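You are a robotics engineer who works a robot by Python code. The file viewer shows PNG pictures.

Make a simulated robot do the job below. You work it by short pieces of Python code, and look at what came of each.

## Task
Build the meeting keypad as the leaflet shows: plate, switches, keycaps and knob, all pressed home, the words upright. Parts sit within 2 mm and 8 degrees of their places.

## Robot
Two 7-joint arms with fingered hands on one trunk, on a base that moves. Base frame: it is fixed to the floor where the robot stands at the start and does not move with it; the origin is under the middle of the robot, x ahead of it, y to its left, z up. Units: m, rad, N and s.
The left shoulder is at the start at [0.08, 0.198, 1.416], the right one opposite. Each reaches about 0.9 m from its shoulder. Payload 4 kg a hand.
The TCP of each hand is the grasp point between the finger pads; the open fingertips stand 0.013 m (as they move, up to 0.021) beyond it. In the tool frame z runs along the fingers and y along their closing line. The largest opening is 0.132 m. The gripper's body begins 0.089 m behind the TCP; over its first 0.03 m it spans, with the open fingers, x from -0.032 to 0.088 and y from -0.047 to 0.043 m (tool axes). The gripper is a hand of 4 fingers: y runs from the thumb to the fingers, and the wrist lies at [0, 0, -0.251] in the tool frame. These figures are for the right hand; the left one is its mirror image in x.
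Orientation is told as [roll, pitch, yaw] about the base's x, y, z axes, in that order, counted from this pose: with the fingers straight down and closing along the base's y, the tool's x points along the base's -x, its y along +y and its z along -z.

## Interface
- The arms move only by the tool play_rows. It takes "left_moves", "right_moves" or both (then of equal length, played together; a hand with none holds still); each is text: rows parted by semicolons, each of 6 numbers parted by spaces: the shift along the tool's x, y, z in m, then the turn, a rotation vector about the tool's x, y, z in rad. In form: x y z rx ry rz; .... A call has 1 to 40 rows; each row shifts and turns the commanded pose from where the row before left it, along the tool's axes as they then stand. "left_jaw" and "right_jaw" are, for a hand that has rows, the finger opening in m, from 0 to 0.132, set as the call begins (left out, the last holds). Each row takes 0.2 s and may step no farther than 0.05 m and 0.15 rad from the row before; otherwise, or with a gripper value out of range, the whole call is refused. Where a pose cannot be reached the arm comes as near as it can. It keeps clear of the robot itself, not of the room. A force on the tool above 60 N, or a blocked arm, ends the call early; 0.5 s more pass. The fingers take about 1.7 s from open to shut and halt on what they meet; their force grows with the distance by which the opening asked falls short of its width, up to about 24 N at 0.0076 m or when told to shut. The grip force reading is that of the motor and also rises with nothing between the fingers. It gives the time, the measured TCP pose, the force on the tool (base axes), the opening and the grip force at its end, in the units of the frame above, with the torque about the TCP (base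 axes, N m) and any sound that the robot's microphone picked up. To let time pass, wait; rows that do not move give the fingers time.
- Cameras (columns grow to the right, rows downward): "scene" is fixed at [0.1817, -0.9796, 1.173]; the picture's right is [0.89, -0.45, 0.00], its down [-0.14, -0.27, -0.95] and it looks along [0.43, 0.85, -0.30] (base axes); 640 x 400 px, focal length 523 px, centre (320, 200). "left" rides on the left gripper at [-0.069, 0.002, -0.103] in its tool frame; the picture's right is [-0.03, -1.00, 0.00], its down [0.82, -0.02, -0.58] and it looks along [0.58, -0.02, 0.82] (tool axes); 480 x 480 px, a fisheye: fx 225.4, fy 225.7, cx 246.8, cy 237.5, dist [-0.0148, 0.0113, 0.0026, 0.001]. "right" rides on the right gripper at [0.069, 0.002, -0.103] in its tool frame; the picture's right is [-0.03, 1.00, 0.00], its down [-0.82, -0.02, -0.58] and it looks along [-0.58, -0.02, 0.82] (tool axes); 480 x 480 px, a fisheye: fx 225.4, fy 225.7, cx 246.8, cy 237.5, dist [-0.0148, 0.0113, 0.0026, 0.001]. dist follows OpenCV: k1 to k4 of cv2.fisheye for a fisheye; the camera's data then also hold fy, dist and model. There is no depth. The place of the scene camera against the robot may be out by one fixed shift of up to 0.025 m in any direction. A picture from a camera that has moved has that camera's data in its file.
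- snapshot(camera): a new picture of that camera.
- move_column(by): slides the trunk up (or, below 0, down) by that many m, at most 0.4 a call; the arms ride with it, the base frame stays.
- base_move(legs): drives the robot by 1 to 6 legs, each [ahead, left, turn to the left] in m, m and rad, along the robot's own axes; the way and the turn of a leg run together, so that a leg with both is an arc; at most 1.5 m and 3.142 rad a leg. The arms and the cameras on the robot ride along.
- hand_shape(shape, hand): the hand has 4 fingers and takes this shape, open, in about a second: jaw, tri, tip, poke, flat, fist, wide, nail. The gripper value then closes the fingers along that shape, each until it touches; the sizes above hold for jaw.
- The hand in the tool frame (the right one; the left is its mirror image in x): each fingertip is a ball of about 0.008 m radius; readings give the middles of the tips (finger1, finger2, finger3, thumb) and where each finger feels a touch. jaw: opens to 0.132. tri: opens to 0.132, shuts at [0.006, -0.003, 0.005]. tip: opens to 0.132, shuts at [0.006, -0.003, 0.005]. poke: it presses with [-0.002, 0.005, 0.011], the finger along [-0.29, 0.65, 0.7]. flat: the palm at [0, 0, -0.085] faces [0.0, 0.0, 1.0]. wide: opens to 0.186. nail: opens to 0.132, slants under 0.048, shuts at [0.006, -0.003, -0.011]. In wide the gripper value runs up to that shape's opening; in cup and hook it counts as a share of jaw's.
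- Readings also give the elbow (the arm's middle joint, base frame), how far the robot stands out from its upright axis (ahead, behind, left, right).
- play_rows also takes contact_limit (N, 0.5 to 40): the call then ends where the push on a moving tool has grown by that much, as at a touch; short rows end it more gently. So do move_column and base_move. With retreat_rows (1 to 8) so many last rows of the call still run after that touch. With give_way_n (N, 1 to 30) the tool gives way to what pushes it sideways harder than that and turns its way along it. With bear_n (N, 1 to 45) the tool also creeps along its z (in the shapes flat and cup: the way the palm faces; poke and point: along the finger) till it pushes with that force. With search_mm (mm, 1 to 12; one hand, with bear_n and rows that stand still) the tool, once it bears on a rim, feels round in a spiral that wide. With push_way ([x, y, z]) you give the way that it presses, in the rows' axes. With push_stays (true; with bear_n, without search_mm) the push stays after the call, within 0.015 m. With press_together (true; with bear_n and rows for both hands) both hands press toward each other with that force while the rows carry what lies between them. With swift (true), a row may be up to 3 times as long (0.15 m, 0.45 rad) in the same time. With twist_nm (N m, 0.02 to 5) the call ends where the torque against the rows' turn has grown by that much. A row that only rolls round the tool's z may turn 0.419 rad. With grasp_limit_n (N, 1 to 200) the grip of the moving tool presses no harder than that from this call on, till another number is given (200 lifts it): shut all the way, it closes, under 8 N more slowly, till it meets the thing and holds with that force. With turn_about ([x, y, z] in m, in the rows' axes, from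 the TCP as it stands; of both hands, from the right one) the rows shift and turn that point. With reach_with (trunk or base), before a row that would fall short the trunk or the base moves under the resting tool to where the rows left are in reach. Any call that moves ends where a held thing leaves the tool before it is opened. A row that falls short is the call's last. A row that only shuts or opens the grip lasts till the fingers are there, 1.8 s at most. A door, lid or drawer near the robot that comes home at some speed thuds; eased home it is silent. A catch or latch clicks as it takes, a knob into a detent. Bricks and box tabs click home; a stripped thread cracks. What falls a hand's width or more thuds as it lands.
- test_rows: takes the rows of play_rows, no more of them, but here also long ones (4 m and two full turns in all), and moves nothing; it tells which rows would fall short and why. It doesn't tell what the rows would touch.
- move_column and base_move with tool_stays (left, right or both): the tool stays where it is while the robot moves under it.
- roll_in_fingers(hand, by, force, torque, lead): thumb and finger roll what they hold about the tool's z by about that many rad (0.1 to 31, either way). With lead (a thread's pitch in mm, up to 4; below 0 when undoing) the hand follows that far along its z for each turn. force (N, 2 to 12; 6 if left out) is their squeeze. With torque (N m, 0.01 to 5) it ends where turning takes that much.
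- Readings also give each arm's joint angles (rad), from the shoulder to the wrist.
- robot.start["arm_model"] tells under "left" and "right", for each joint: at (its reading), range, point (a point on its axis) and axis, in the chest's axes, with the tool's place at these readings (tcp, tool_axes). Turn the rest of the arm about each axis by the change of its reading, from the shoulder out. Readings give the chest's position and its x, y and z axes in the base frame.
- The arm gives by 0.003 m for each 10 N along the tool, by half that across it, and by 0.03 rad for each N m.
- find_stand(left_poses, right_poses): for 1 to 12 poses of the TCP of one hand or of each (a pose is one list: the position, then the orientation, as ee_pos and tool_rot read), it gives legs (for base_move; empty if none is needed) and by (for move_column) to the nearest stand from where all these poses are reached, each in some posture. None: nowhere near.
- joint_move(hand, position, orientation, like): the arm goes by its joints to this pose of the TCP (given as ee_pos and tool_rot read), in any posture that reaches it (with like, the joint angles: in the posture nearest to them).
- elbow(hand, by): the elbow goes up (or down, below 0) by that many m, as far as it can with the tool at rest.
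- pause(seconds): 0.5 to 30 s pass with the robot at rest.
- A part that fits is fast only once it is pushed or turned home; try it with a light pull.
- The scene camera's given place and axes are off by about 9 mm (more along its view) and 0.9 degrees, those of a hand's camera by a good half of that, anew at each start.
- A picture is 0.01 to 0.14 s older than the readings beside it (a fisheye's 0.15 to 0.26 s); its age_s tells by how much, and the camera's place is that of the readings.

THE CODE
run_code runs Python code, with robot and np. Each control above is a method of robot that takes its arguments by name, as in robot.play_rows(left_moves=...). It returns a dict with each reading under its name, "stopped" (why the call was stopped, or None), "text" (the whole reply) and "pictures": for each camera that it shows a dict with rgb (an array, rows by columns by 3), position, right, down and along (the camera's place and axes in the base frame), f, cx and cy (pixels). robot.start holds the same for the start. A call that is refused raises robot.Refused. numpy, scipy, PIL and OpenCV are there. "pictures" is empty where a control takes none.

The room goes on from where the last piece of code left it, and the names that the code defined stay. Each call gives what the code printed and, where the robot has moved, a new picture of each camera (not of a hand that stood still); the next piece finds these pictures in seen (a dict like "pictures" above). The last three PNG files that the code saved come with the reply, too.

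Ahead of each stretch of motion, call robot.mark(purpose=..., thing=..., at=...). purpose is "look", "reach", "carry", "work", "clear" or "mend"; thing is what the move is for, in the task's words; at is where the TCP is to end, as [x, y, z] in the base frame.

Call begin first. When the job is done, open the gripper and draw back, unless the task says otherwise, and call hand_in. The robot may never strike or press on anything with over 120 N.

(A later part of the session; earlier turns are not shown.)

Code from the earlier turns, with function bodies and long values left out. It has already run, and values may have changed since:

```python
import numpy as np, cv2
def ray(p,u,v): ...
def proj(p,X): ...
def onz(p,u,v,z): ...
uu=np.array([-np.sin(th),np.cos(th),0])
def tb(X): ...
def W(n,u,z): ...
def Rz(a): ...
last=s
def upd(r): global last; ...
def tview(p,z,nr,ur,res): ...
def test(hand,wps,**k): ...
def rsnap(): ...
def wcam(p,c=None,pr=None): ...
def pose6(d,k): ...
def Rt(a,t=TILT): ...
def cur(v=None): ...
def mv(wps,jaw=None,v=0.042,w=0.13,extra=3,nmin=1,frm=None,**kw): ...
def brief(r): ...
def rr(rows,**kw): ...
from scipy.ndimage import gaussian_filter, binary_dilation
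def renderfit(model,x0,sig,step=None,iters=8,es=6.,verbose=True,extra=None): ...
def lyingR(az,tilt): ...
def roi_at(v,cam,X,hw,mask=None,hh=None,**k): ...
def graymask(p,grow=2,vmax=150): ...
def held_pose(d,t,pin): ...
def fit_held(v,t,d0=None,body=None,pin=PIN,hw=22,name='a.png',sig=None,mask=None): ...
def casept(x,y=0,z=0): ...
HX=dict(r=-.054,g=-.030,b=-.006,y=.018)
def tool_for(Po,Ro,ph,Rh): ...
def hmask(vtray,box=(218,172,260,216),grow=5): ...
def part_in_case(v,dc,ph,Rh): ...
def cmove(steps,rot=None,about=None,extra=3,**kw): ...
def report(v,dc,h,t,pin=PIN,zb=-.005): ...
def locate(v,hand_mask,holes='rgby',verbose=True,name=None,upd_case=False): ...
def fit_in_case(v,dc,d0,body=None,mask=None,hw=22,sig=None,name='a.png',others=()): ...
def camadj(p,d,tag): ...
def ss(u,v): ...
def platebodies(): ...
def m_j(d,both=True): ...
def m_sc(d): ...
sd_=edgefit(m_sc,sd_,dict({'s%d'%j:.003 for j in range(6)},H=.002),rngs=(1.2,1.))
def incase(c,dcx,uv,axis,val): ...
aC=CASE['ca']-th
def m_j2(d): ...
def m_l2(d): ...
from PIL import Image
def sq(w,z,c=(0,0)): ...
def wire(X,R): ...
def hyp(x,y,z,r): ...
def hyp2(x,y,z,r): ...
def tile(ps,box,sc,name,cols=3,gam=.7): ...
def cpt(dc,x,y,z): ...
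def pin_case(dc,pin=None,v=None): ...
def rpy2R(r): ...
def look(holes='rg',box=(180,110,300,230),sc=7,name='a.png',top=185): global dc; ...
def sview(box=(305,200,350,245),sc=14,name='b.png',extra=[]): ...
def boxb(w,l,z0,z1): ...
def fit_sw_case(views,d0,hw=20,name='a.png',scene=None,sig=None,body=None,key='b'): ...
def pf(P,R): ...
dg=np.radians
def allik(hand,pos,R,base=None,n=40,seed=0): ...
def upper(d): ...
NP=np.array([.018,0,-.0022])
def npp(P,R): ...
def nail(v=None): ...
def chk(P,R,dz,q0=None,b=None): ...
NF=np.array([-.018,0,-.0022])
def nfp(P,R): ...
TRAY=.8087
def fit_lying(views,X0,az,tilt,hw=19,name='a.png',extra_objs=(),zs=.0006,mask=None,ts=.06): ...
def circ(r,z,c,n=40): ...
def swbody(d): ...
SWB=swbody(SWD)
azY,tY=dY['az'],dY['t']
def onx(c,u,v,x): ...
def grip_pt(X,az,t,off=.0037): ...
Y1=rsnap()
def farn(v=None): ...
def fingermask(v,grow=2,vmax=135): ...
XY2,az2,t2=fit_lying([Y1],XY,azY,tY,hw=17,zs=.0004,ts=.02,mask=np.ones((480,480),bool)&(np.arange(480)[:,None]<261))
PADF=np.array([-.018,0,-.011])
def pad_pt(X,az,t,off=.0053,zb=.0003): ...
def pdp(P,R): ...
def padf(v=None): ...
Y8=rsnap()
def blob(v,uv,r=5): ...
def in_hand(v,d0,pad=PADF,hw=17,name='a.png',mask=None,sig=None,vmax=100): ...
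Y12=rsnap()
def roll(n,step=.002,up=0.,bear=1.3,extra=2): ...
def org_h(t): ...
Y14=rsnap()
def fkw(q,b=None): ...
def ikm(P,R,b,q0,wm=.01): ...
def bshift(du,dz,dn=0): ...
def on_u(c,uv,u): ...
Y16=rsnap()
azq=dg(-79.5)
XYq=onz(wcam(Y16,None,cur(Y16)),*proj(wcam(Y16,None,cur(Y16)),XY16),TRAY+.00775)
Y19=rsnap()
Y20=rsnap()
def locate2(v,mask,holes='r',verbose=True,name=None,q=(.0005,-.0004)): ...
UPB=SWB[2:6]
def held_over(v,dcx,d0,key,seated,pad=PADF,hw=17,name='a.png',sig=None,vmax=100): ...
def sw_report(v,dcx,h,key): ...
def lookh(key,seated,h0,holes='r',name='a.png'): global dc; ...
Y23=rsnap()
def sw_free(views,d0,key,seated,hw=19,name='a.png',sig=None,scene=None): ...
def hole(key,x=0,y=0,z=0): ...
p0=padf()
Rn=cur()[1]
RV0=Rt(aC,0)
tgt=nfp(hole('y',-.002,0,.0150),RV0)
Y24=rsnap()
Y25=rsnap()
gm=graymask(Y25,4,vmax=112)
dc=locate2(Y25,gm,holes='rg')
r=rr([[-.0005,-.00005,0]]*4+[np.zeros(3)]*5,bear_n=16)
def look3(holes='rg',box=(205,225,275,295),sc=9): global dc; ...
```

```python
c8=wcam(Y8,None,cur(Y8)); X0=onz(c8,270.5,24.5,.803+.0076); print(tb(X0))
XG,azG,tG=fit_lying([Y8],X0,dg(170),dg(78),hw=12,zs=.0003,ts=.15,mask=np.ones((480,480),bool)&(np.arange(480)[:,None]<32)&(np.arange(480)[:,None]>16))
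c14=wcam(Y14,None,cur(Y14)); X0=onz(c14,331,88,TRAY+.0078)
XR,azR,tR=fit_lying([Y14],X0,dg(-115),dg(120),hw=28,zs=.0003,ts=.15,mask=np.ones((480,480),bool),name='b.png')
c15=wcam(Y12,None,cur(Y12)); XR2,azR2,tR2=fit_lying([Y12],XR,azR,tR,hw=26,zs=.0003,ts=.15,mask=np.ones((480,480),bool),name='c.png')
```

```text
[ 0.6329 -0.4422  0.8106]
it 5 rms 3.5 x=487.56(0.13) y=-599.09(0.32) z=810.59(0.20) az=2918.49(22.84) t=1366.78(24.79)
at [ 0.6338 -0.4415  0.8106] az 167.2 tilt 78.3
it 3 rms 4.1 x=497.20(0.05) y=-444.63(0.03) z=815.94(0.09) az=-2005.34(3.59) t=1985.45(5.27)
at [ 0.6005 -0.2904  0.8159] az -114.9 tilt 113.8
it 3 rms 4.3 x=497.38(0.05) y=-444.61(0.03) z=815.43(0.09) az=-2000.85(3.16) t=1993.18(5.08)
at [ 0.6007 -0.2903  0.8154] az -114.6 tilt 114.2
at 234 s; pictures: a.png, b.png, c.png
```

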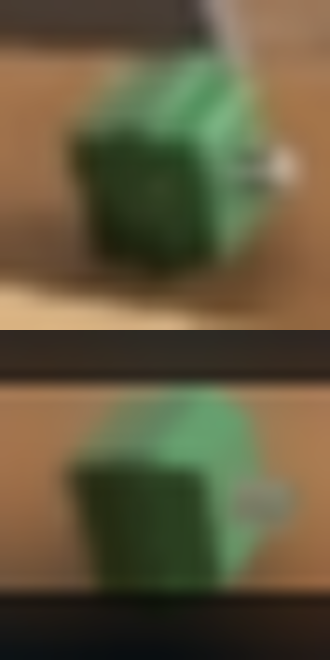

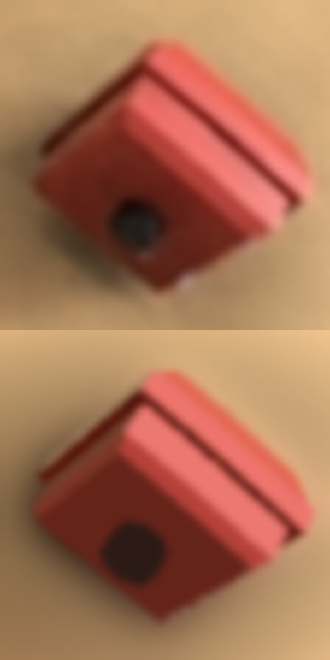

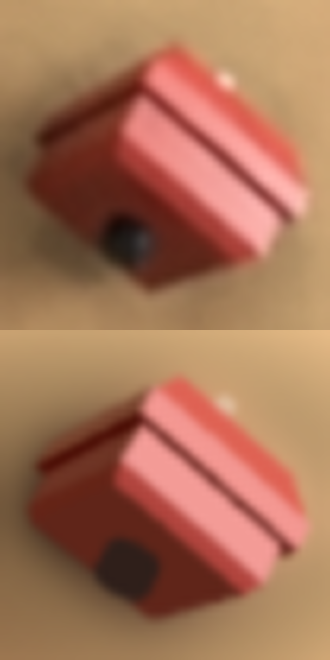

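```python
def edge_pt(v,u,v0,v1):
    im=gaussian_filter(v['rgb'].astype(float).sum(-1),.6); col=im[v0:v1,u]; g=np.gradient(col); j=np.argmax(g); 
    j=min(max(j,1),len(g)-2); return v0+j+.5*(g[j-1]-g[j+1])/(g[j-1]-2*g[j]+g[j+1])
E=[]
for u in (230,250,262,282,300,320,340):
    v0=int(30+(u-230)*.1+max(0,u-280)*.13); y=edge_pt(Y8,u,v0-4,v0+7); E.append(tb(onz(c8,u,y,TRAY)))
print(np.array(E).round(4))
im=tview(c8,TRAY,(.50,.76),(-.50,-.36),.0004); Image.fromarray(im).resize((im.shape[1]*2,im.shape[0]*2)).save('a.png')
```

```text
[[ 0.6741 -0.4271  0.8087]
 [ 0.6524 -0.4237  0.8087]
 [ 0.6396 -0.4218  0.8087]
 [ 0.6189 -0.4193  0.8087]
 [ 0.6003 -0.4161  0.8087]
 [ 0.5795 -0.414   0.8087]
 [ 0.5587 -0.4072  0.8087]]
at 234 s; pictures: a.png
```

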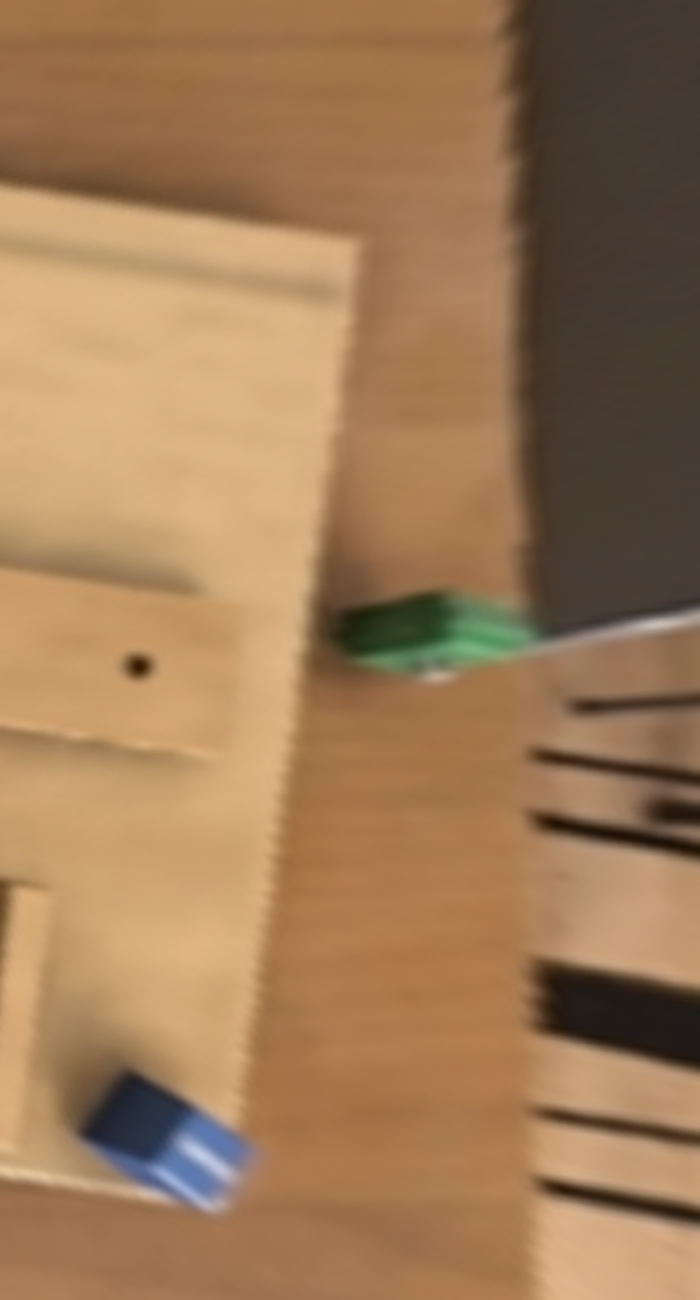

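```python
robot.mark(purpose='clear',thing='yellow switch',at=list(map(float,cur()[0]+[0,0,.02])))
r=rr([[.0003,.0003,-.005],[0,0,-.009],[0,0,-.012]])
Rq=Rt(azG-np.pi,dg(-5)); gP=pad_pt(XG,azG,dg(77),.0056,.0005)
wps=[pdp(W(.625,-.02,.868),Rt(dg(82),0)),pdp(W(.632,-.39,.862),Rt(dg(-3),dg(-4))),pdp(gP+[0,0,.019],Rq)]
r=test('right',wps,v=.042,w=.13)
robot.mark(purpose='reach',thing='green switch',at=list(map(float,wps[-1][0])))
r=mv(wps,jaw=.018,w=.135)
Gn1=rsnap(); tile([Gn1],(170,170,310,310),6,'b.png',1)
def blobmask(v,c,X,r=13,vmax=100):
    uv=proj(c,X); return graymask(v,1,vmax=vmax)|(np.hypot(np.arange(480)[None]-uv[0],np.arange(480)[:,None]-uv[1])<r)
cg=wcam(Gn1,None,cur(Gn1)); print(proj(cg,XG))
```

```text
t 234.8 pinch [0.624  0.0172 0.8379] rot [-0.007, -0.005, 1.327] F [0.8, 0.5, 0.2] mean None w 0.003 g 0.0 q7 -0.618
17 every row is in reach
right fingertips at the last pose, as now bent (base frame): [[0.459, -0.573, 0.839], [0.49, -0.59, 0.835], [0.481, -0.607, 0.835], [0.45, -0.589, 0.839]]
t 239.4 pinch [ 0.5948 -0.4346  0.8233] rot [-0.005, 0.087, -0.505] F [0.0, 0.3, 0.4] mean [0.05, -0.08, -0.21] w 0.0154 g 0.2 q7 0.382
[243.8783 249.886 ]
at 239 s; pictures: scene, right, b.png
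```

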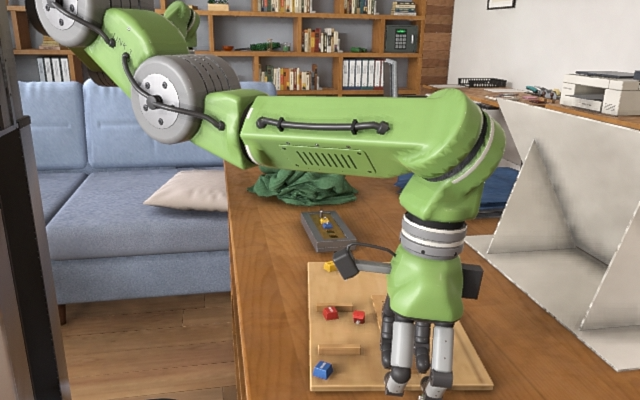

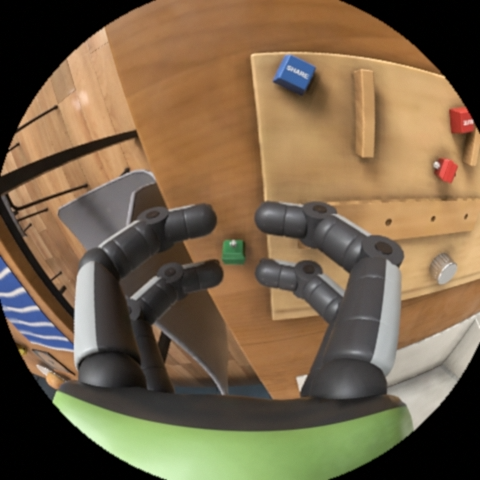

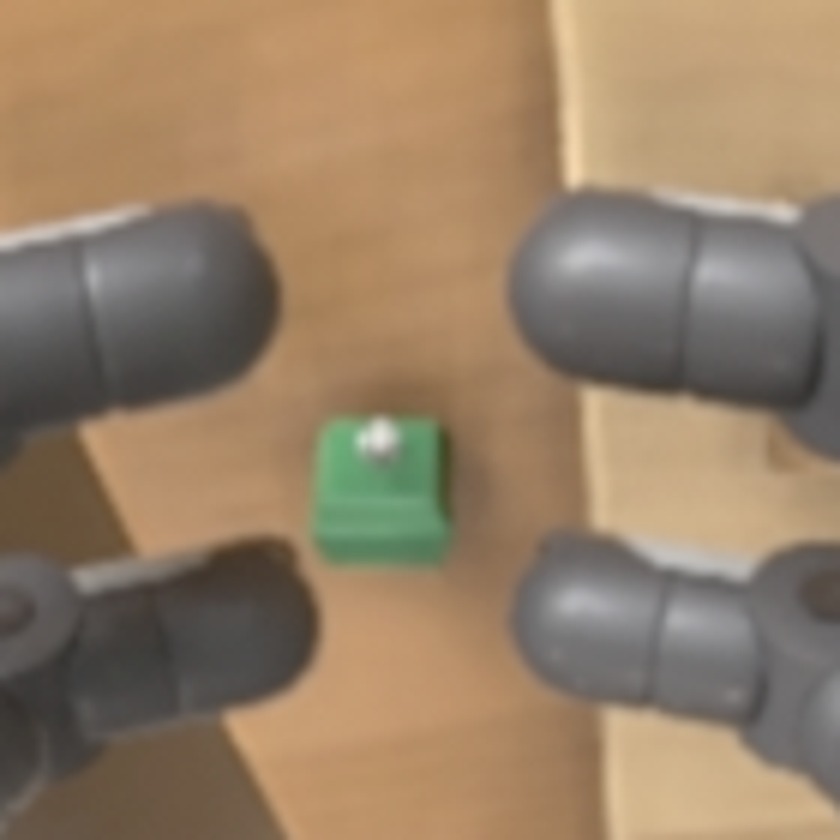

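```python
X0=onz(cg,233.5,251,.8106)
XG1,azG1,tG1=fit_lying([Gn1],X0,azG,dg(80),hw=17,zs=.0003,ts=.1,mask=blobmask(Gn1,cg,X0,14)); print(tb(padf(Gn1)),last['right_fingertips'])
for uv in [(268,240),(266,195),(262,160)]: print(tb(onz(cg,*uv,TRAY)))
# height check: two-view intersection with the earlier picture
def meet(c1,uv1,c2,uv2):
    d1,d2=ray(c1,*uv1),ray(c2,*uv2); t=np.linalg.lstsq(np.c_[d1,-d2],c2['position']-c1['position'],rcond=None)[0]; a,b=c1['position']+d1*t[0],c2['position']+d2*t[1]; return (a+b)/2,np.linalg.norm(a-b)
m_,e_=meet(cg,proj(cg,XG1),c8,proj(c8,XG)); print(tb(m_),e_)
m_,e_=meet(cg,proj(cg,XG1),camadj(seen['scene'],sd_,'s'),(427.5,398)); print(tb(m_),e_)
for uv in [(389,222),(433,218)]: print(tb(onz(cg,*blob(Gn1,uv,4),.8132)))
```

```text
it 6 rms 3.8 x=485.15(0.11) y=-605.71(0.09) z=810.59(0.18) az=2899.72(8.63) t=1350.35(15.98)
at [ 0.6333 -0.4485  0.8106] az 166.1 tilt 77.4
[ 0.6311 -0.4428  0.8361] [[0.0182, 0.0173, -0.0114], [-0.0179, 0.0171, -0.0098], [-0.0182, -0.0167, -0.0099], [0.0177, -0.0165, -0.0109]]
[ 0.6314 -0.4245  0.8087]
[ 0.6004 -0.4192  0.8087]
[ 0.5792 -0.4167  0.8087]
[ 0.6349 -0.4491  0.8067] 0.0016776716209557395
[ 0.6374 -0.45    0.8049] 0.0006769172135477811
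[ 0.6349 -0.3388  0.8132]
[ 0.6417 -0.2935  0.8132]
at 239 s; pictures: a.png
```

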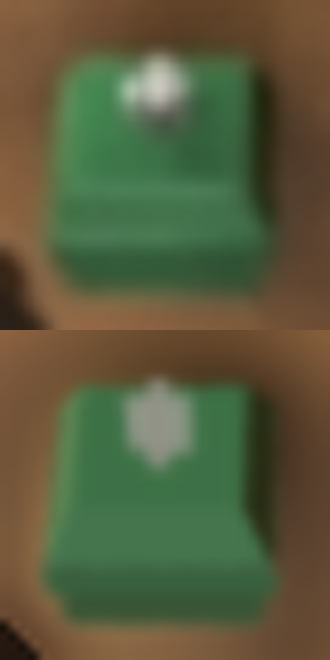

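```python
XGf,_,_=fit_lying([Gn1],XG1,azG1,tG1,hw=17,zs=.01,ts=.1,mask=blobmask(Gn1,cg,X0,14))
c_=wcam(Y16,None,cur(Y16)); _=fit_lying([Y16],XYq,azq,dg(90),hw=17,zs=.01,ts=.1,mask=blobmask(Y16,c_,XYq,14),name='c.png')
c_=wcam(Y1,None,cur(Y1)); _=fit_lying([Y1],XY2,azY,tY,hw=17,zs=.01,ts=.1,mask=blobmask(Y1,c_,XY2,14),name='c.png')
c22=wcam(Y23,None,cur(Y23))
# vertical cut through the tray's +u side face
A_=onz(c22,200,109.3,TRAY); B_=onz(c22,280,116.6,TRAY); print(tb(A_),tb(B_))
c19=wcam(Y19,None,cur(Y19)); a_=onz(c19,120,176,TRAY); b_=onz(c19,310,211,TRAY); print(tb(a_),tb(b_))
tile([Y23],(125,85,325,135),6,'b.png',1,gam=1)
```

```text
it 4 rms 3.8 x=485.07(0.11) y=-605.66(0.10) z=810.71(0.20) az=2902.13(8.43) t=1347.07(15.25)
at [ 0.6332 -0.4485  0.8107] az 166.3 tilt 77.2
it 5 rms 3.3 x=548.36(0.05) y=-360.09(0.16) z=815.50(0.20) az=-1405.02(7.98) t=1603.73(12.51)
at [ 0.6264 -0.195   0.8155] az -80.5 tilt 91.9
it 3 rms 3.5 x=578.28(0.15) y=-500.05(0.07) z=816.12(0.23) az=25.17(9.49) t=1383.27(17.66)
at [ 0.6937 -0.3213  0.8161] az 1.4 tilt 79.3
[ 0.6706 -0.0965  0.8087] [ 0.5943 -0.0868  0.8087]
[ 0.7241 -0.1152  0.8087] [ 0.5782 -0.0994  0.8087]
at 239 s; pictures: a.png, c.png, b.png
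```

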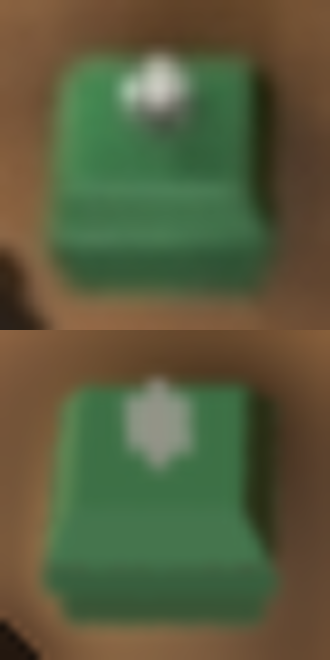

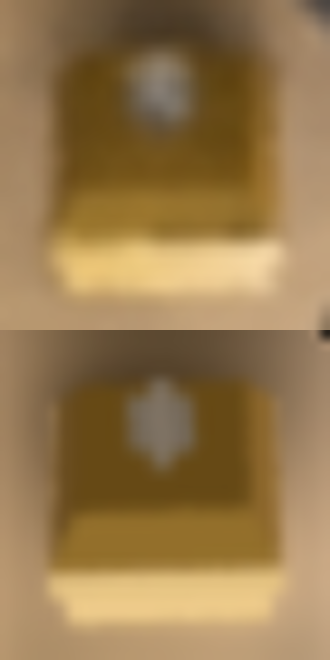

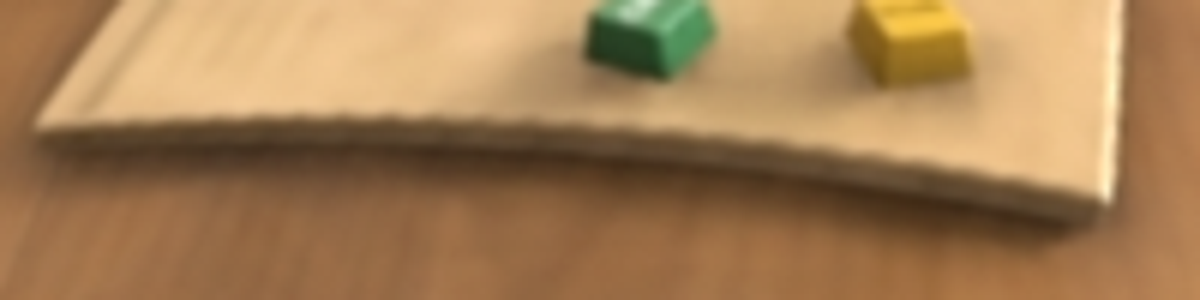

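```python
for v in (Y20,Y23):
    c_=wcam(v,None,cur(v)); 
    for u in (180,220,260):
        col=v['rgb'][95:140,u-2:u+3].astype(float).sum(-1).mean(1); g=np.gradient(col); j=np.argmin(g); k=j+2+np.argmax(g[j+2:j+9])
        sub=lambda j: j+.5*(g[j-1]-g[j+1])/(g[j-1]-2*g[j]+g[j+1])
        A_=onz(c_,u,95+sub(j),TRAY); d_=ray(c_,u,95+sub(k)); t_=((A_-c_['position'])@uu)/(d_@uu); print(u,round(95+sub(j),1),round(95+sub(k),1),(c_['position']+d_*t_)[2].round(4))
def depth_scan(v,X,az,t,dzs=(-.006,-.004,-.002,0,.002,.004),r=14):
    c=wcam(v,None,cur(v)); roi=roi_at(v,c,X,17,blobmask(v,c,X,r),blur=.65); uv=proj(c,X); out=[]
    for dz in dzs:
        X1=onz(c,*uv,X[2]+dz); d=renderfit(lambda d:[(roi,c,[(SWB,np.array([d['x'],d['y'],X1[2]]),lyingR(d['az'],d['t']))])],dict(x=X1[0],y=X1[1],az=az,t=t),dict(x=.003,y=.003,az=.1,t=.1),iters=5,verbose=False); out.append(round(d['_cost'],1))
    print(X[2].round(4),dzs,out)
depth_scan(Gn1,XG1,azG1,tG1); depth_scan(Y1,XY2,azY,tY); depth_scan(Y16,XYq,azq,dg(90))
```

```text
180 115.3 122.4 0.7977
220 98.5 106.1 0.7971
260 119.3 127.5 0.7965
180 104.0 111.2 0.7983
220 105.3 112.9 0.7981
260 109.2 117.4 0.7974
0.8106 (-0.006, -0.004, -0.002, 0, 0.002, 0.004) [np.float64(179.0), np.float64(172.6), np.float64(177.1), np.float64(177.5), np.float64(181.7), np.float64(193.1)]
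0.8162 (-0.006, -0.004, -0.002, 0, 0.002, 0.004) [np.float64(170.2), np.float64(163.5), np.float64(160.3), np.float64(161.7), np.float64(168.0), np.float64(181.1)]
0.8164 (-0.006, -0.004, -0.002, 0, 0.002, 0.004) [np.float64(156.2), np.float64(147.3), np.float64(142.1), np.float64(149.1), np.float64(170.7), np.float64(195.7)]
at 239 s; pictures: none, as the robot has not moved
```

```python
XGq=onz(cg,*proj(cg,XG1),.8094); azq=dg(166.3); Rq=Rt(azq-np.pi,dg(-5)); gP=pad_pt(XGq,azq,dg(77),.0053,.0003); print(tb(XGq),tb(gP))
wps=[pdp(gP+[0,0,.012],Rq),pdp(gP+[0,0,.004],Rq),pdp(gP+[0,0,.0004],Rq)]
robot.mark(purpose='reach',thing='green switch',at=list(map(float,wps[-1][0])))
r=mv(wps,v=.004,extra=3,frm=cur(Gn1),contact_limit=1.5)
if r['stopped']: r=upd(robot.pause(seconds=.5)); brief(r)
Gn2=rsnap(); P,R=cur(Gn2); o=R.T@(XGq-P)-PADF
hg2=in_hand(Gn2,dict(x=o[0],y=o[1],z=o[2],a=0,r=0,t=dg(82)),sig=dict(x=.002,y=.001,z=.0002,a=.06,r=.02,t=.02)); print(o*1e3,tb(padf(Gn2)))
depth_scan(Gn2,P+R@hg2['X'],azq,dg(77)); tile([Gn2],(190,190,290,300),8,'b.png',1)
```

```text
[ 0.6341 -0.4488  0.8094] [ 0.635  -0.449   0.8146]
t 241.8 pinch [ 0.5997 -0.439   0.802 ] rot [0.003, 0.089, -0.514] F [-0.3, 0.2, 0.4] mean [-0.01, -0.09, 0.72] w 0.0171 g 0.2 q7 0.464
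  | right_touch: [-, [-0.0191, 0.0196, -0.0037], -, -]
it 3 rms 2.6 x=1.74(0.18) y=-1.35(0.08) z=5.66(0.17) a=-13.90(13.50) r=2.96(8.48) t=1448.56(11.50)
pad in body [-5.8286 -1.3559 -1.0184] angle in hand 83.0
[ 1.107  -1.5355  5.4852] [ 0.636  -0.4477  0.8148]
0.8093 (-0.006, -0.004, -0.002, 0, 0.002, 0.004) [np.float64(95.2), np.float64(89.7), np.float64(90.3), np.float64(96.9), np.float64(108.7), np.float64(117.7)]
at 242 s; pictures: scene, right, a.png, b.png
```

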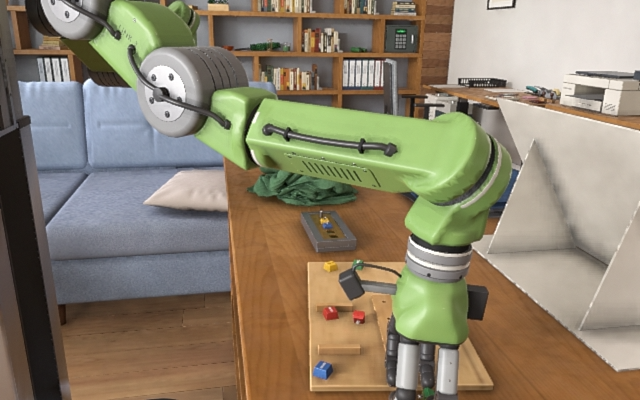

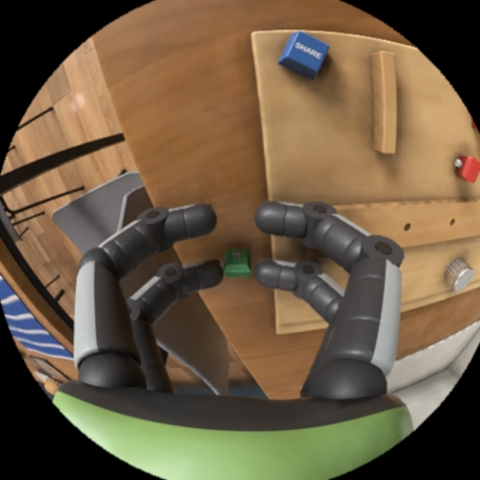

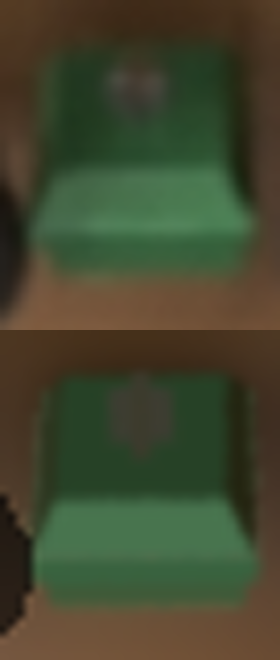

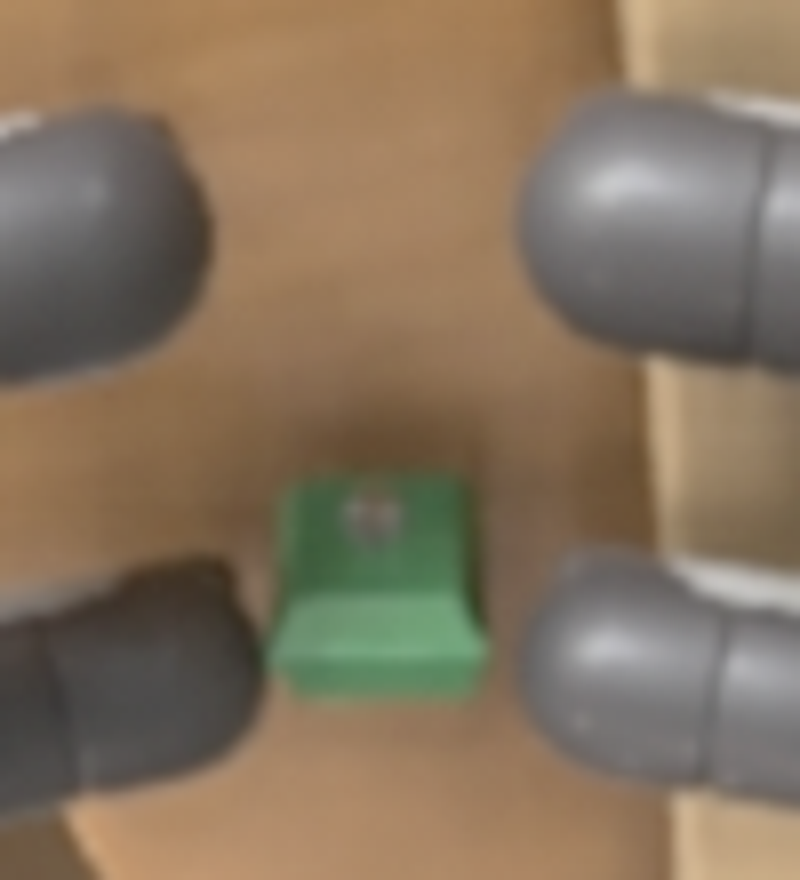

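```python
r=rr([[.0007,-.0013,.0005],[0,0,.0008]]+[[0,0,0]]*6,right_jaw=0.0,grasp_limit_n=2.5); print(r['right_fingertips'])
Gn3=rsnap(); P,R=cur(Gn3); o=R.T@(XGq-[0,0,.0007]-P)-PADF
hg3=in_hand(Gn3,dict(x=o[0],y=0,z=o[2],a=0,r=0,t=dg(82)),sig=dict(x=.002,y=.001,z=.0002,a=.06,r=.03,t=.04)); print(o*1e3,tb(padf(Gn3))); tile([Gn2,Gn3],(200,230,280,305),8,'b.png',2)
```

```text
t 243.4 pinch [ 0.5988 -0.4395  0.8016] rot [0.003, 0.087, -0.514] F [0.1, 0.2, 1.6] mean [0.33, -0.13, 1.68] w 0.0035 g 2.1 q7 0.464
  | right_touch: [-, [-0.0188, 0.0121, -0.0094], [-0.0186, -0.0083, -0.011], -]
[[0.0181, 0.0052, -0.0109], [-0.0182, 0.0142, -0.0101], [-0.0185, -0.0139, -0.0108], [0.0182, -0.0085, -0.0108]]
it 3 rms 2.4 x=-0.08(0.21) y=-0.25(0.16) z=5.75(0.18) a=24.46(17.29) r=0.35(16.03) t=1443.10(15.85)
pad in body [-5.6982 -0.253   0.8012] angle in hand 82.7
[ 0.265  -0.8592  5.7068] [ 0.635  -0.4482  0.8144]
at 243 s; pictures: scene, right, a.png, b.png
```

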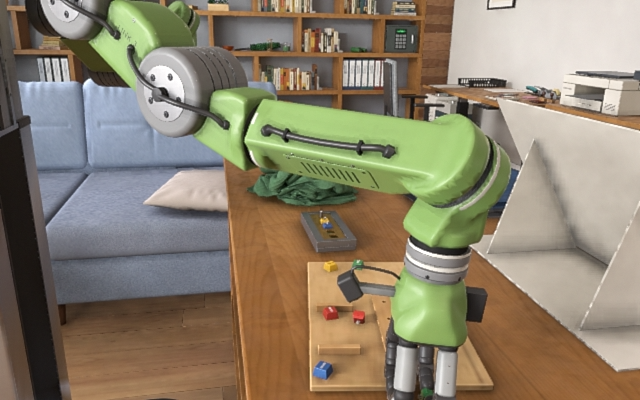

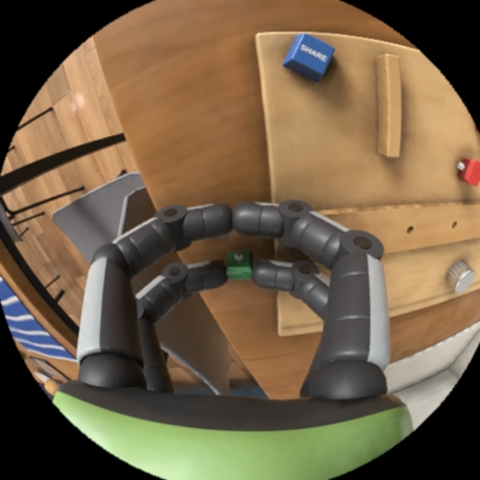

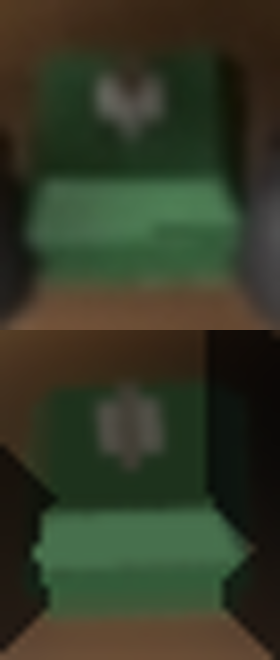

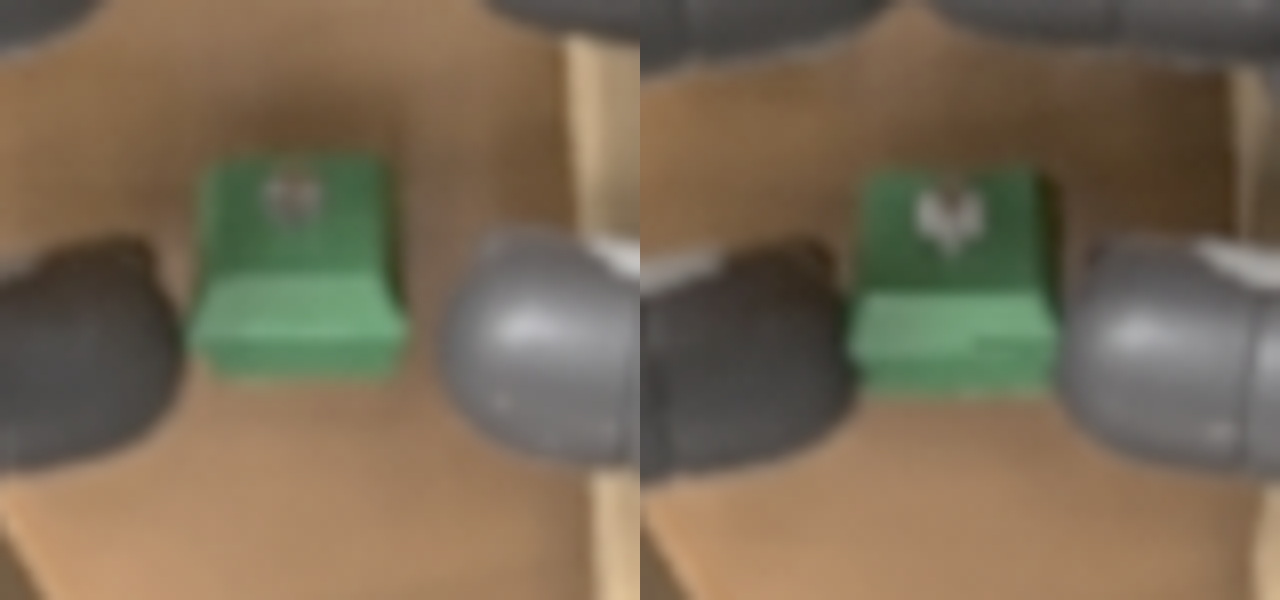

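```python
p0=padf(); Rn=cur()[1]; RPg=Rt(aC,dg(-52)); hov=pdp(hole('g',.0022,0,.0215),RPg)
robot.mark(purpose='carry',thing='green switch',at=list(map(float,hov[0])))
r=mv([pdp(p0+[0,0,.012],Rn),pdp(p0+[0,0,.028]+uu*.03,Rt(azq-np.pi+dg(8),dg(-7)))],v=.010,extra=2); print(r['right_fingertips'])
Gn4=rsnap(); hg4=in_hand(Gn4,hg3,sig=dict(x=.002,y=.001,z=.0002,a=.06,r=.03,t=.04),vmax=90); tile([Gn3,Gn4],(200,230,280,305),8,'b.png',2)
wps=[pdp(W(.635,-.30,.852),Rt(dg(35),dg(-12))),pdp(W(.625,-.10,.856),Rt(dg(82),dg(-38))),pdp(hole('g',-.008,0,.029),RPg),hov]
r=test('right',wps,v=.036,w=.125)
```

```text
t 245.3 pinch [ 0.598  -0.4145  0.8303] rot [-0.001, 0.124, -0.38] F [0.5, -0.9, 0.0] mean [0.24, 0.1, -0.28] w 0.0034 g 2.4 q7 0.243
  | right_touch: [-, [-0.0188, 0.0084, -0.0111], [-0.0184, -0.0076, -0.0105], -]
[[0.0181, 0.0052, -0.0109], [-0.0182, 0.0142, -0.0101], [-0.019, -0.0151, -0.0102], [0.0182, -0.0085, -0.0108]]
it 5 rms 5.2 x=0.42(0.15) y=-0.17(0.07) z=5.75(0.15) a=10.28(10.68) r=24.20(9.67) t=1466.90(11.35)
pad in body [-5.7662 -0.0232  0.1779] angle in hand 84.0
18 every row is in reach
right fingertips at the last pose, as now bent (base frame): [[0.593, -0.186, 0.872], [0.59, -0.162, 0.844], [0.617, -0.17, 0.843], [0.606, -0.189, 0.872]]
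at 245 s; pictures: scene, right, a.png, b.png
```

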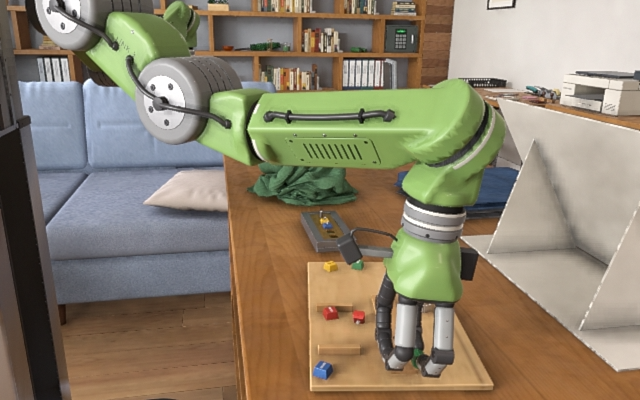

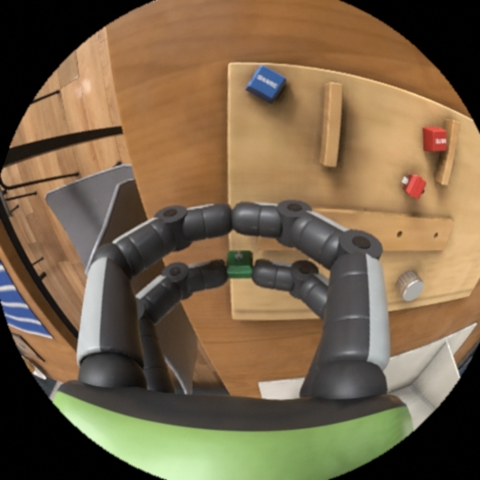

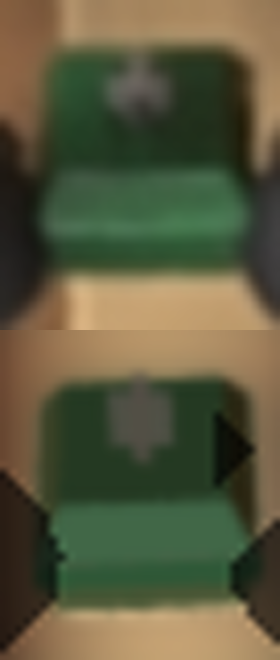

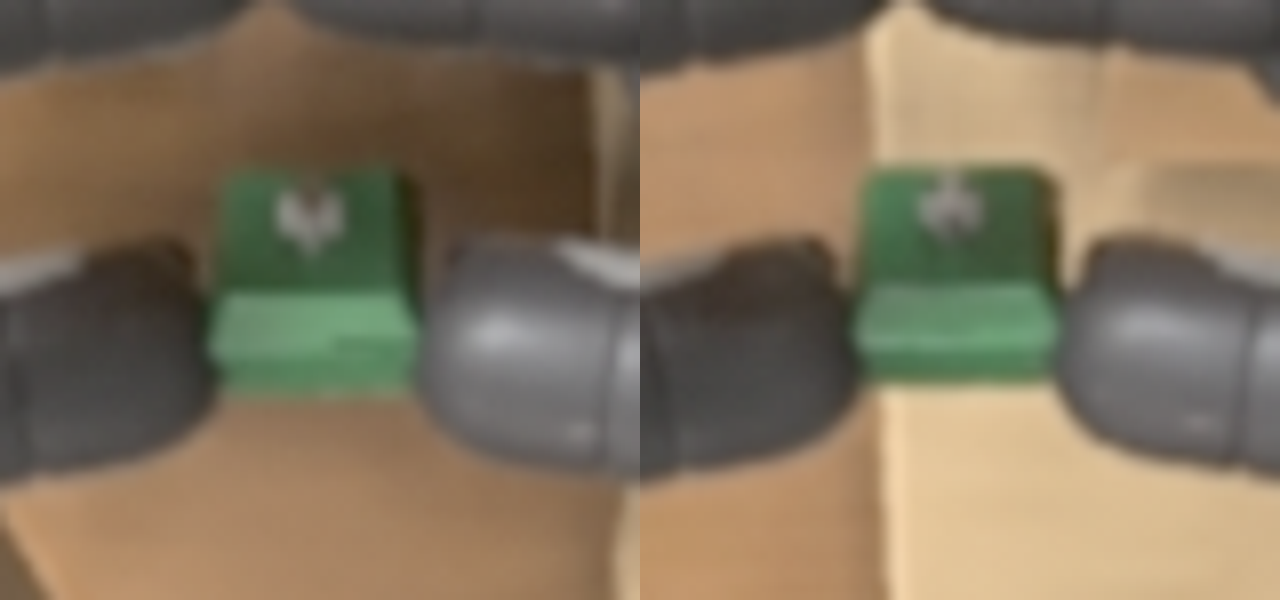

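```python
r=mv(wps,v=.036,w=.125); print(r['right_fingertips'])
Gn5,hg5=lookh('g','by',hg4,holes='r'); tile([Gn4,Gn5],(200,225,280,305),8,'b.png',2)
```

```text
t 250.3 pinch [ 0.628  -0.0296  0.8622] rot [-0.001, 0.912, 1.318] F [0.3, 0.1, 0.4] mean [0.05, -0.21, -0.08] w 0.0034 g 2.6 q7 -0.534
  | right_touch: [-, [-0.0175, 0.0084, -0.0108], [-0.0177, -0.0085, -0.0096], -]
[[0.0181, 0.0052, -0.0109], [-0.0182, 0.0142, -0.0101], [-0.019, -0.0151, -0.0102], [0.0182, -0.0085, -0.0108]]
n 35 of 39 rms px 0.19 cx=606.94(0.08) cy=-138.02(0.25) cz=822.15(0.18) ca=1316.22(1.74) cr=-0.14(2.99) cp=-0.21(2.82) qx=0.50(0.20) qy=-0.29(0.15)
pad [-29.6793  -4.8314  21.3653]
it 6 rms 6.3 x=0.74(0.19) y=0.03(0.07) z=5.80(0.22) a=8.16(10.40) r=-21.38(9.35) t=1418.48(13.68)
pad in body [-5.8441 -0.0831  0.1469] angle in hand 81.3
{'origin': [-5.22, -4.52, 20.4], 'lowedge': [-7.89, -4.34, 12.35], 'band': [-11.68, -4.38, 16.08], 'highedge': [3.04, -4.56, 18.4]} lean 29.0 yaw -0.5 roll 1.1
at 250 s; pictures: scene, right, a.png, b.png
```

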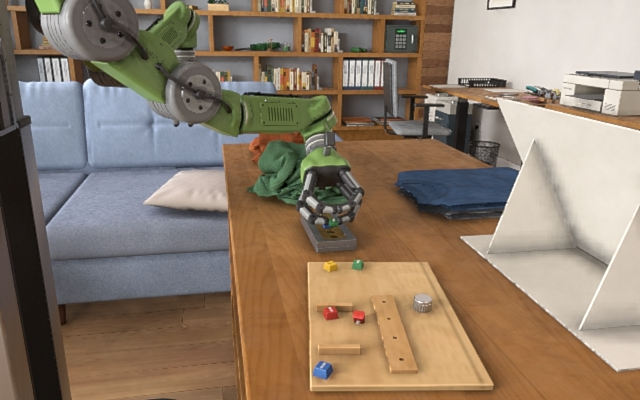

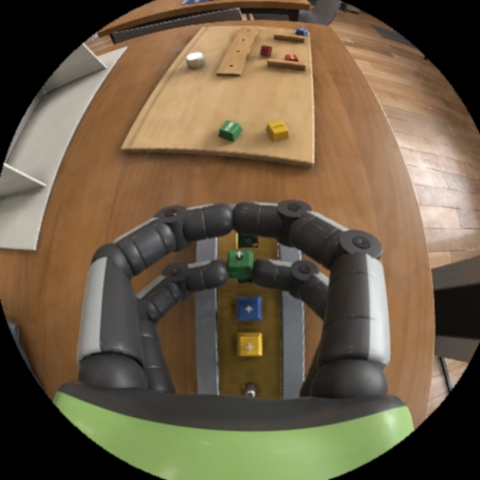

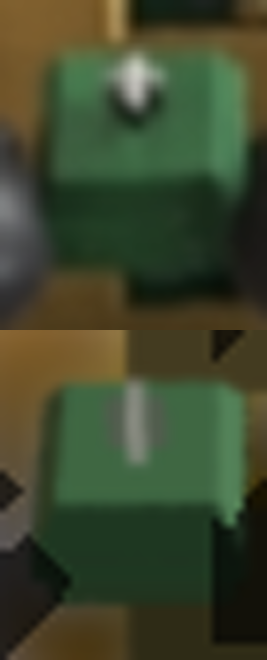

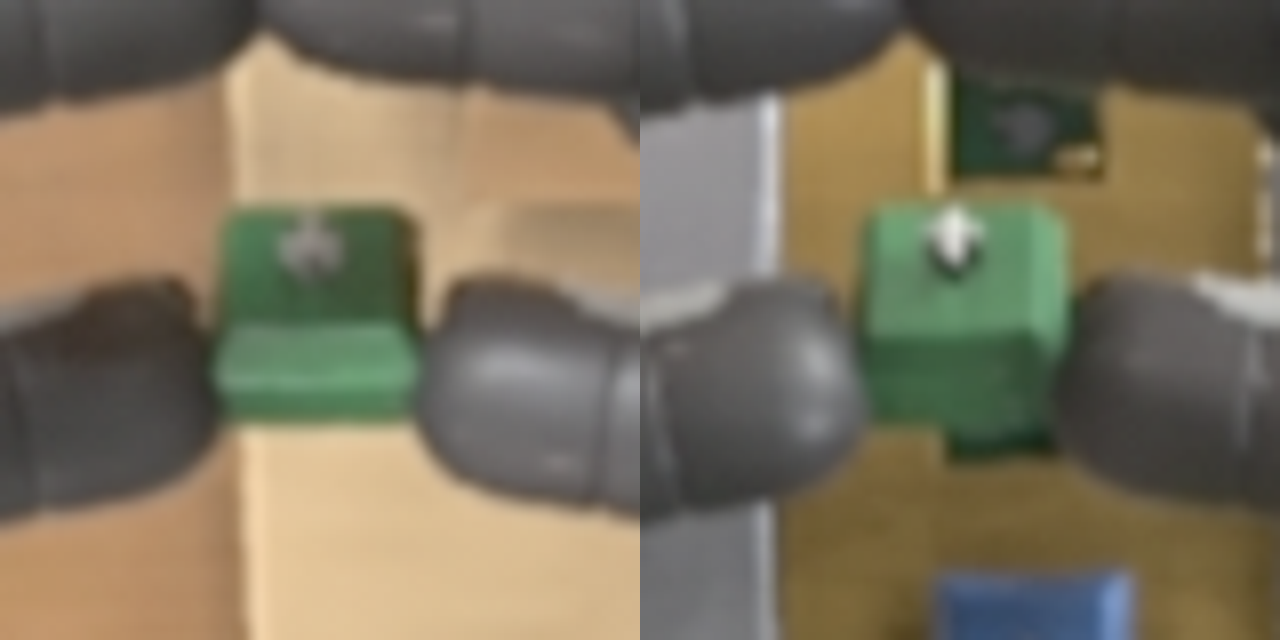

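```python
robot.mark(purpose='carry',thing='green switch',at=list(map(float,pdp(hole('g',.003,0,.008),RPg)[0])))
r=cmove([[.0014,.002,-.002],[.0012,.0018,-.004],[.0002,.0003,-.0035]],rot=[0,0,dg(.6)],about=PADF,extra=3)
Gn6,hg6=lookh('g','by',hg5,holes='r'); tile([Gn6],(200,225,280,325),8,'b.png',1)
def seated_off(v,dcx,key):
    c=wcam(v,None,cur(v)); p,Rq=pose6(dcx,'c'); o=p+Rq@[HX[key]+dcx['qx'],dcx['qy'],-.00135]; roi=roi_at(v,c,o+[0,0,.003],16,graymask(v,1,100)|blobmask(v,c,o+[0,0,.003],12),blur=.62)
    d=renderfit(lambda d:[(roi,c,[(UPB,o+Rq@[d['x'],d['y'],0],Rq@Rz(d['a']))])],dict(x=0,y=0,a=0),dict(x=.002,y=.002,a=.03),iters=8); return d
_=seated_off(Gn6,dc,'b'); _=seated_off(Gn6,dc,'y')
```

```text
t 251.5 pinch [ 0.6243 -0.026   0.8529] rot [0.0, 0.913, 1.326] F [0.3, 0.7, 0.0] mean [-0.18, -0.05, -0.02] w 0.0034 g 2.6 q7 -0.501
  | right_touch: [-, [-0.0171, 0.0075, -0.0113], [-0.018, -0.0078, -0.0105], -]
n 24 of 24 rms px 0.18 cx=607.98(0.12) cy=-138.22(0.28) cz=822.23(0.24) ca=1316.37(2.57) cr=-0.18(3.00) cp=-0.23(2.96) qx=0.50(0.20) qy=-0.31(0.17)
pad [-26.0917   0.1281  11.9824]
it 4 rms 4.9 x=0.64(0.21) y=0.16(0.08) z=5.69(0.23) a=43.05(12.04) r=-6.31(10.12) t=1425.47(13.29)
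pad in body [-5.7231  0.1497  0.1993] angle in hand 81.7
{'origin': [-1.49, 0.54, 11.01], 'lowedge': [-4.12, 0.77, 2.94], 'band': [-7.92, 0.51, 6.64], 'highedge': [6.77, 0.88, 9.07]} lean 29.5 yaw 1.8 roll 2.2
it 2 rms 3.9 x=-0.16(0.04) y=0.04(0.03) a=-0.67(6.64)
it 2 rms 3.2 x=-0.15(0.05) y=0.15(0.03) a=6.17(6.60)
at 252 s; pictures: scene, right, a.png, b.png
```

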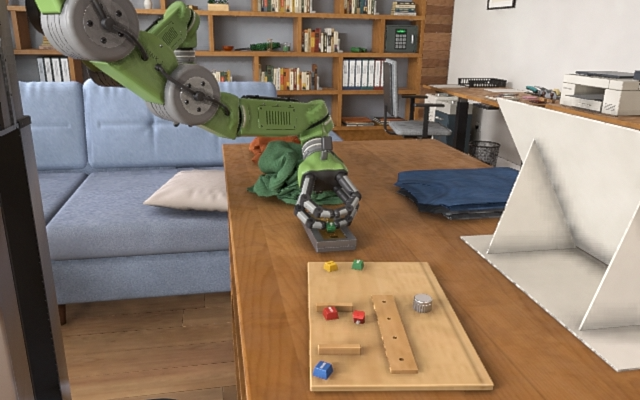

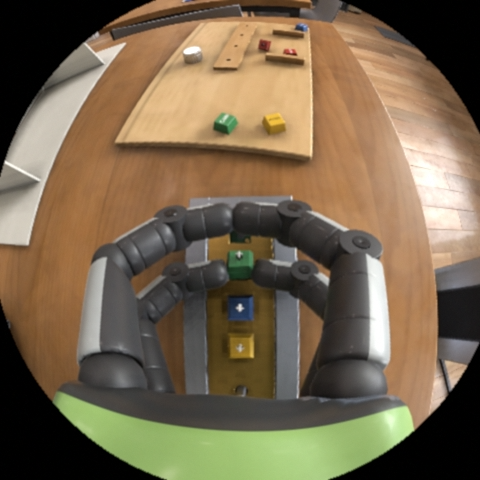

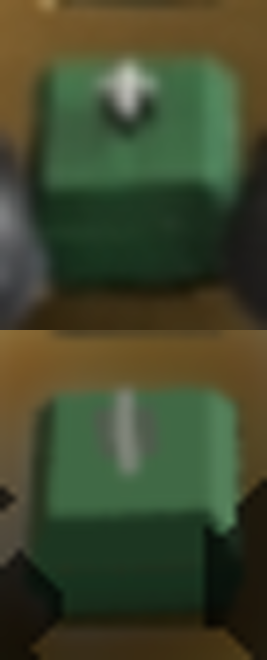

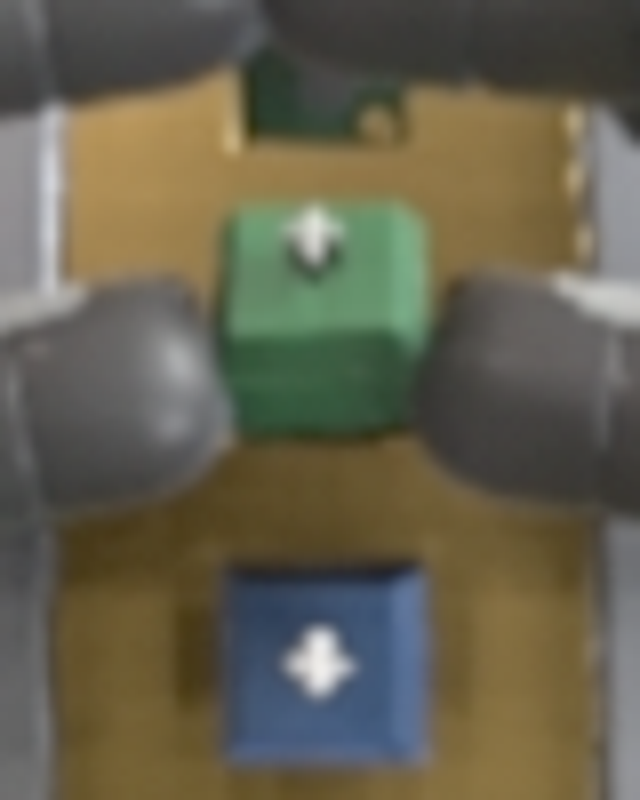

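```python
r=cmove([[-.0007,-.0005,-.001],[-.0004,-.0002,-.001]]+[[0,0,-.0008]]*3,extra=3,contact_limit=1.0)
if r['stopped']: r=upd(robot.pause(seconds=.5)); brief(r)
Gn7,hg7=lookh('g','by',hg5,holes='r'); _=seated_off(Gn7,dc,'b'); tile([Gn7],(200,225,280,325),8,'b.png',1)
```

```text
t 253.3 pinch [ 0.6247 -0.0265  0.8489] rot [0.0, 0.913, 1.328] F [0.6, 0.7, -0.3] mean [0.5, 0.36, -0.34] w 0.0032 g 2.9 q7 -0.482
  | right_touch: [-, [-0.0167, 0.0083, -0.0099], [-0.0172, -0.0082, -0.0104], -]
n 7 of 8 rms px 0.15 cx=607.82(0.82) cy=-138.18(2.90) cz=822.21(1.52) ca=1314.15(5.84) cr=-0.00(3.00) cp=0.04(3.00) qx=0.50(0.20) qy=-0.40(0.19)
pad [-26.565   -0.4489   7.9549]
it 11 rms 5.0 x=3.27(0.18) y=-0.13(0.06) z=5.97(0.21) a=93.47(10.87) r=10.61(8.06) t=1396.78(12.51)
pad in body [-6.4483  0.2405 -2.185 ] angle in hand 80.0
{'origin': [-3.79, -0.27, 8.89], 'lowedge': [-6.66, 0.05, 0.91], 'band': [-10.34, -0.51, 4.7], 'highedge': [4.38, 0.53, 6.73]} lean 28.1 yaw 4.5 roll 3.9
it 2 rms 2.7 x=0.08(0.04) y=0.24(0.04) a=11.57(8.22)
at 253 s; pictures: scene, right, a.png, b.png
```

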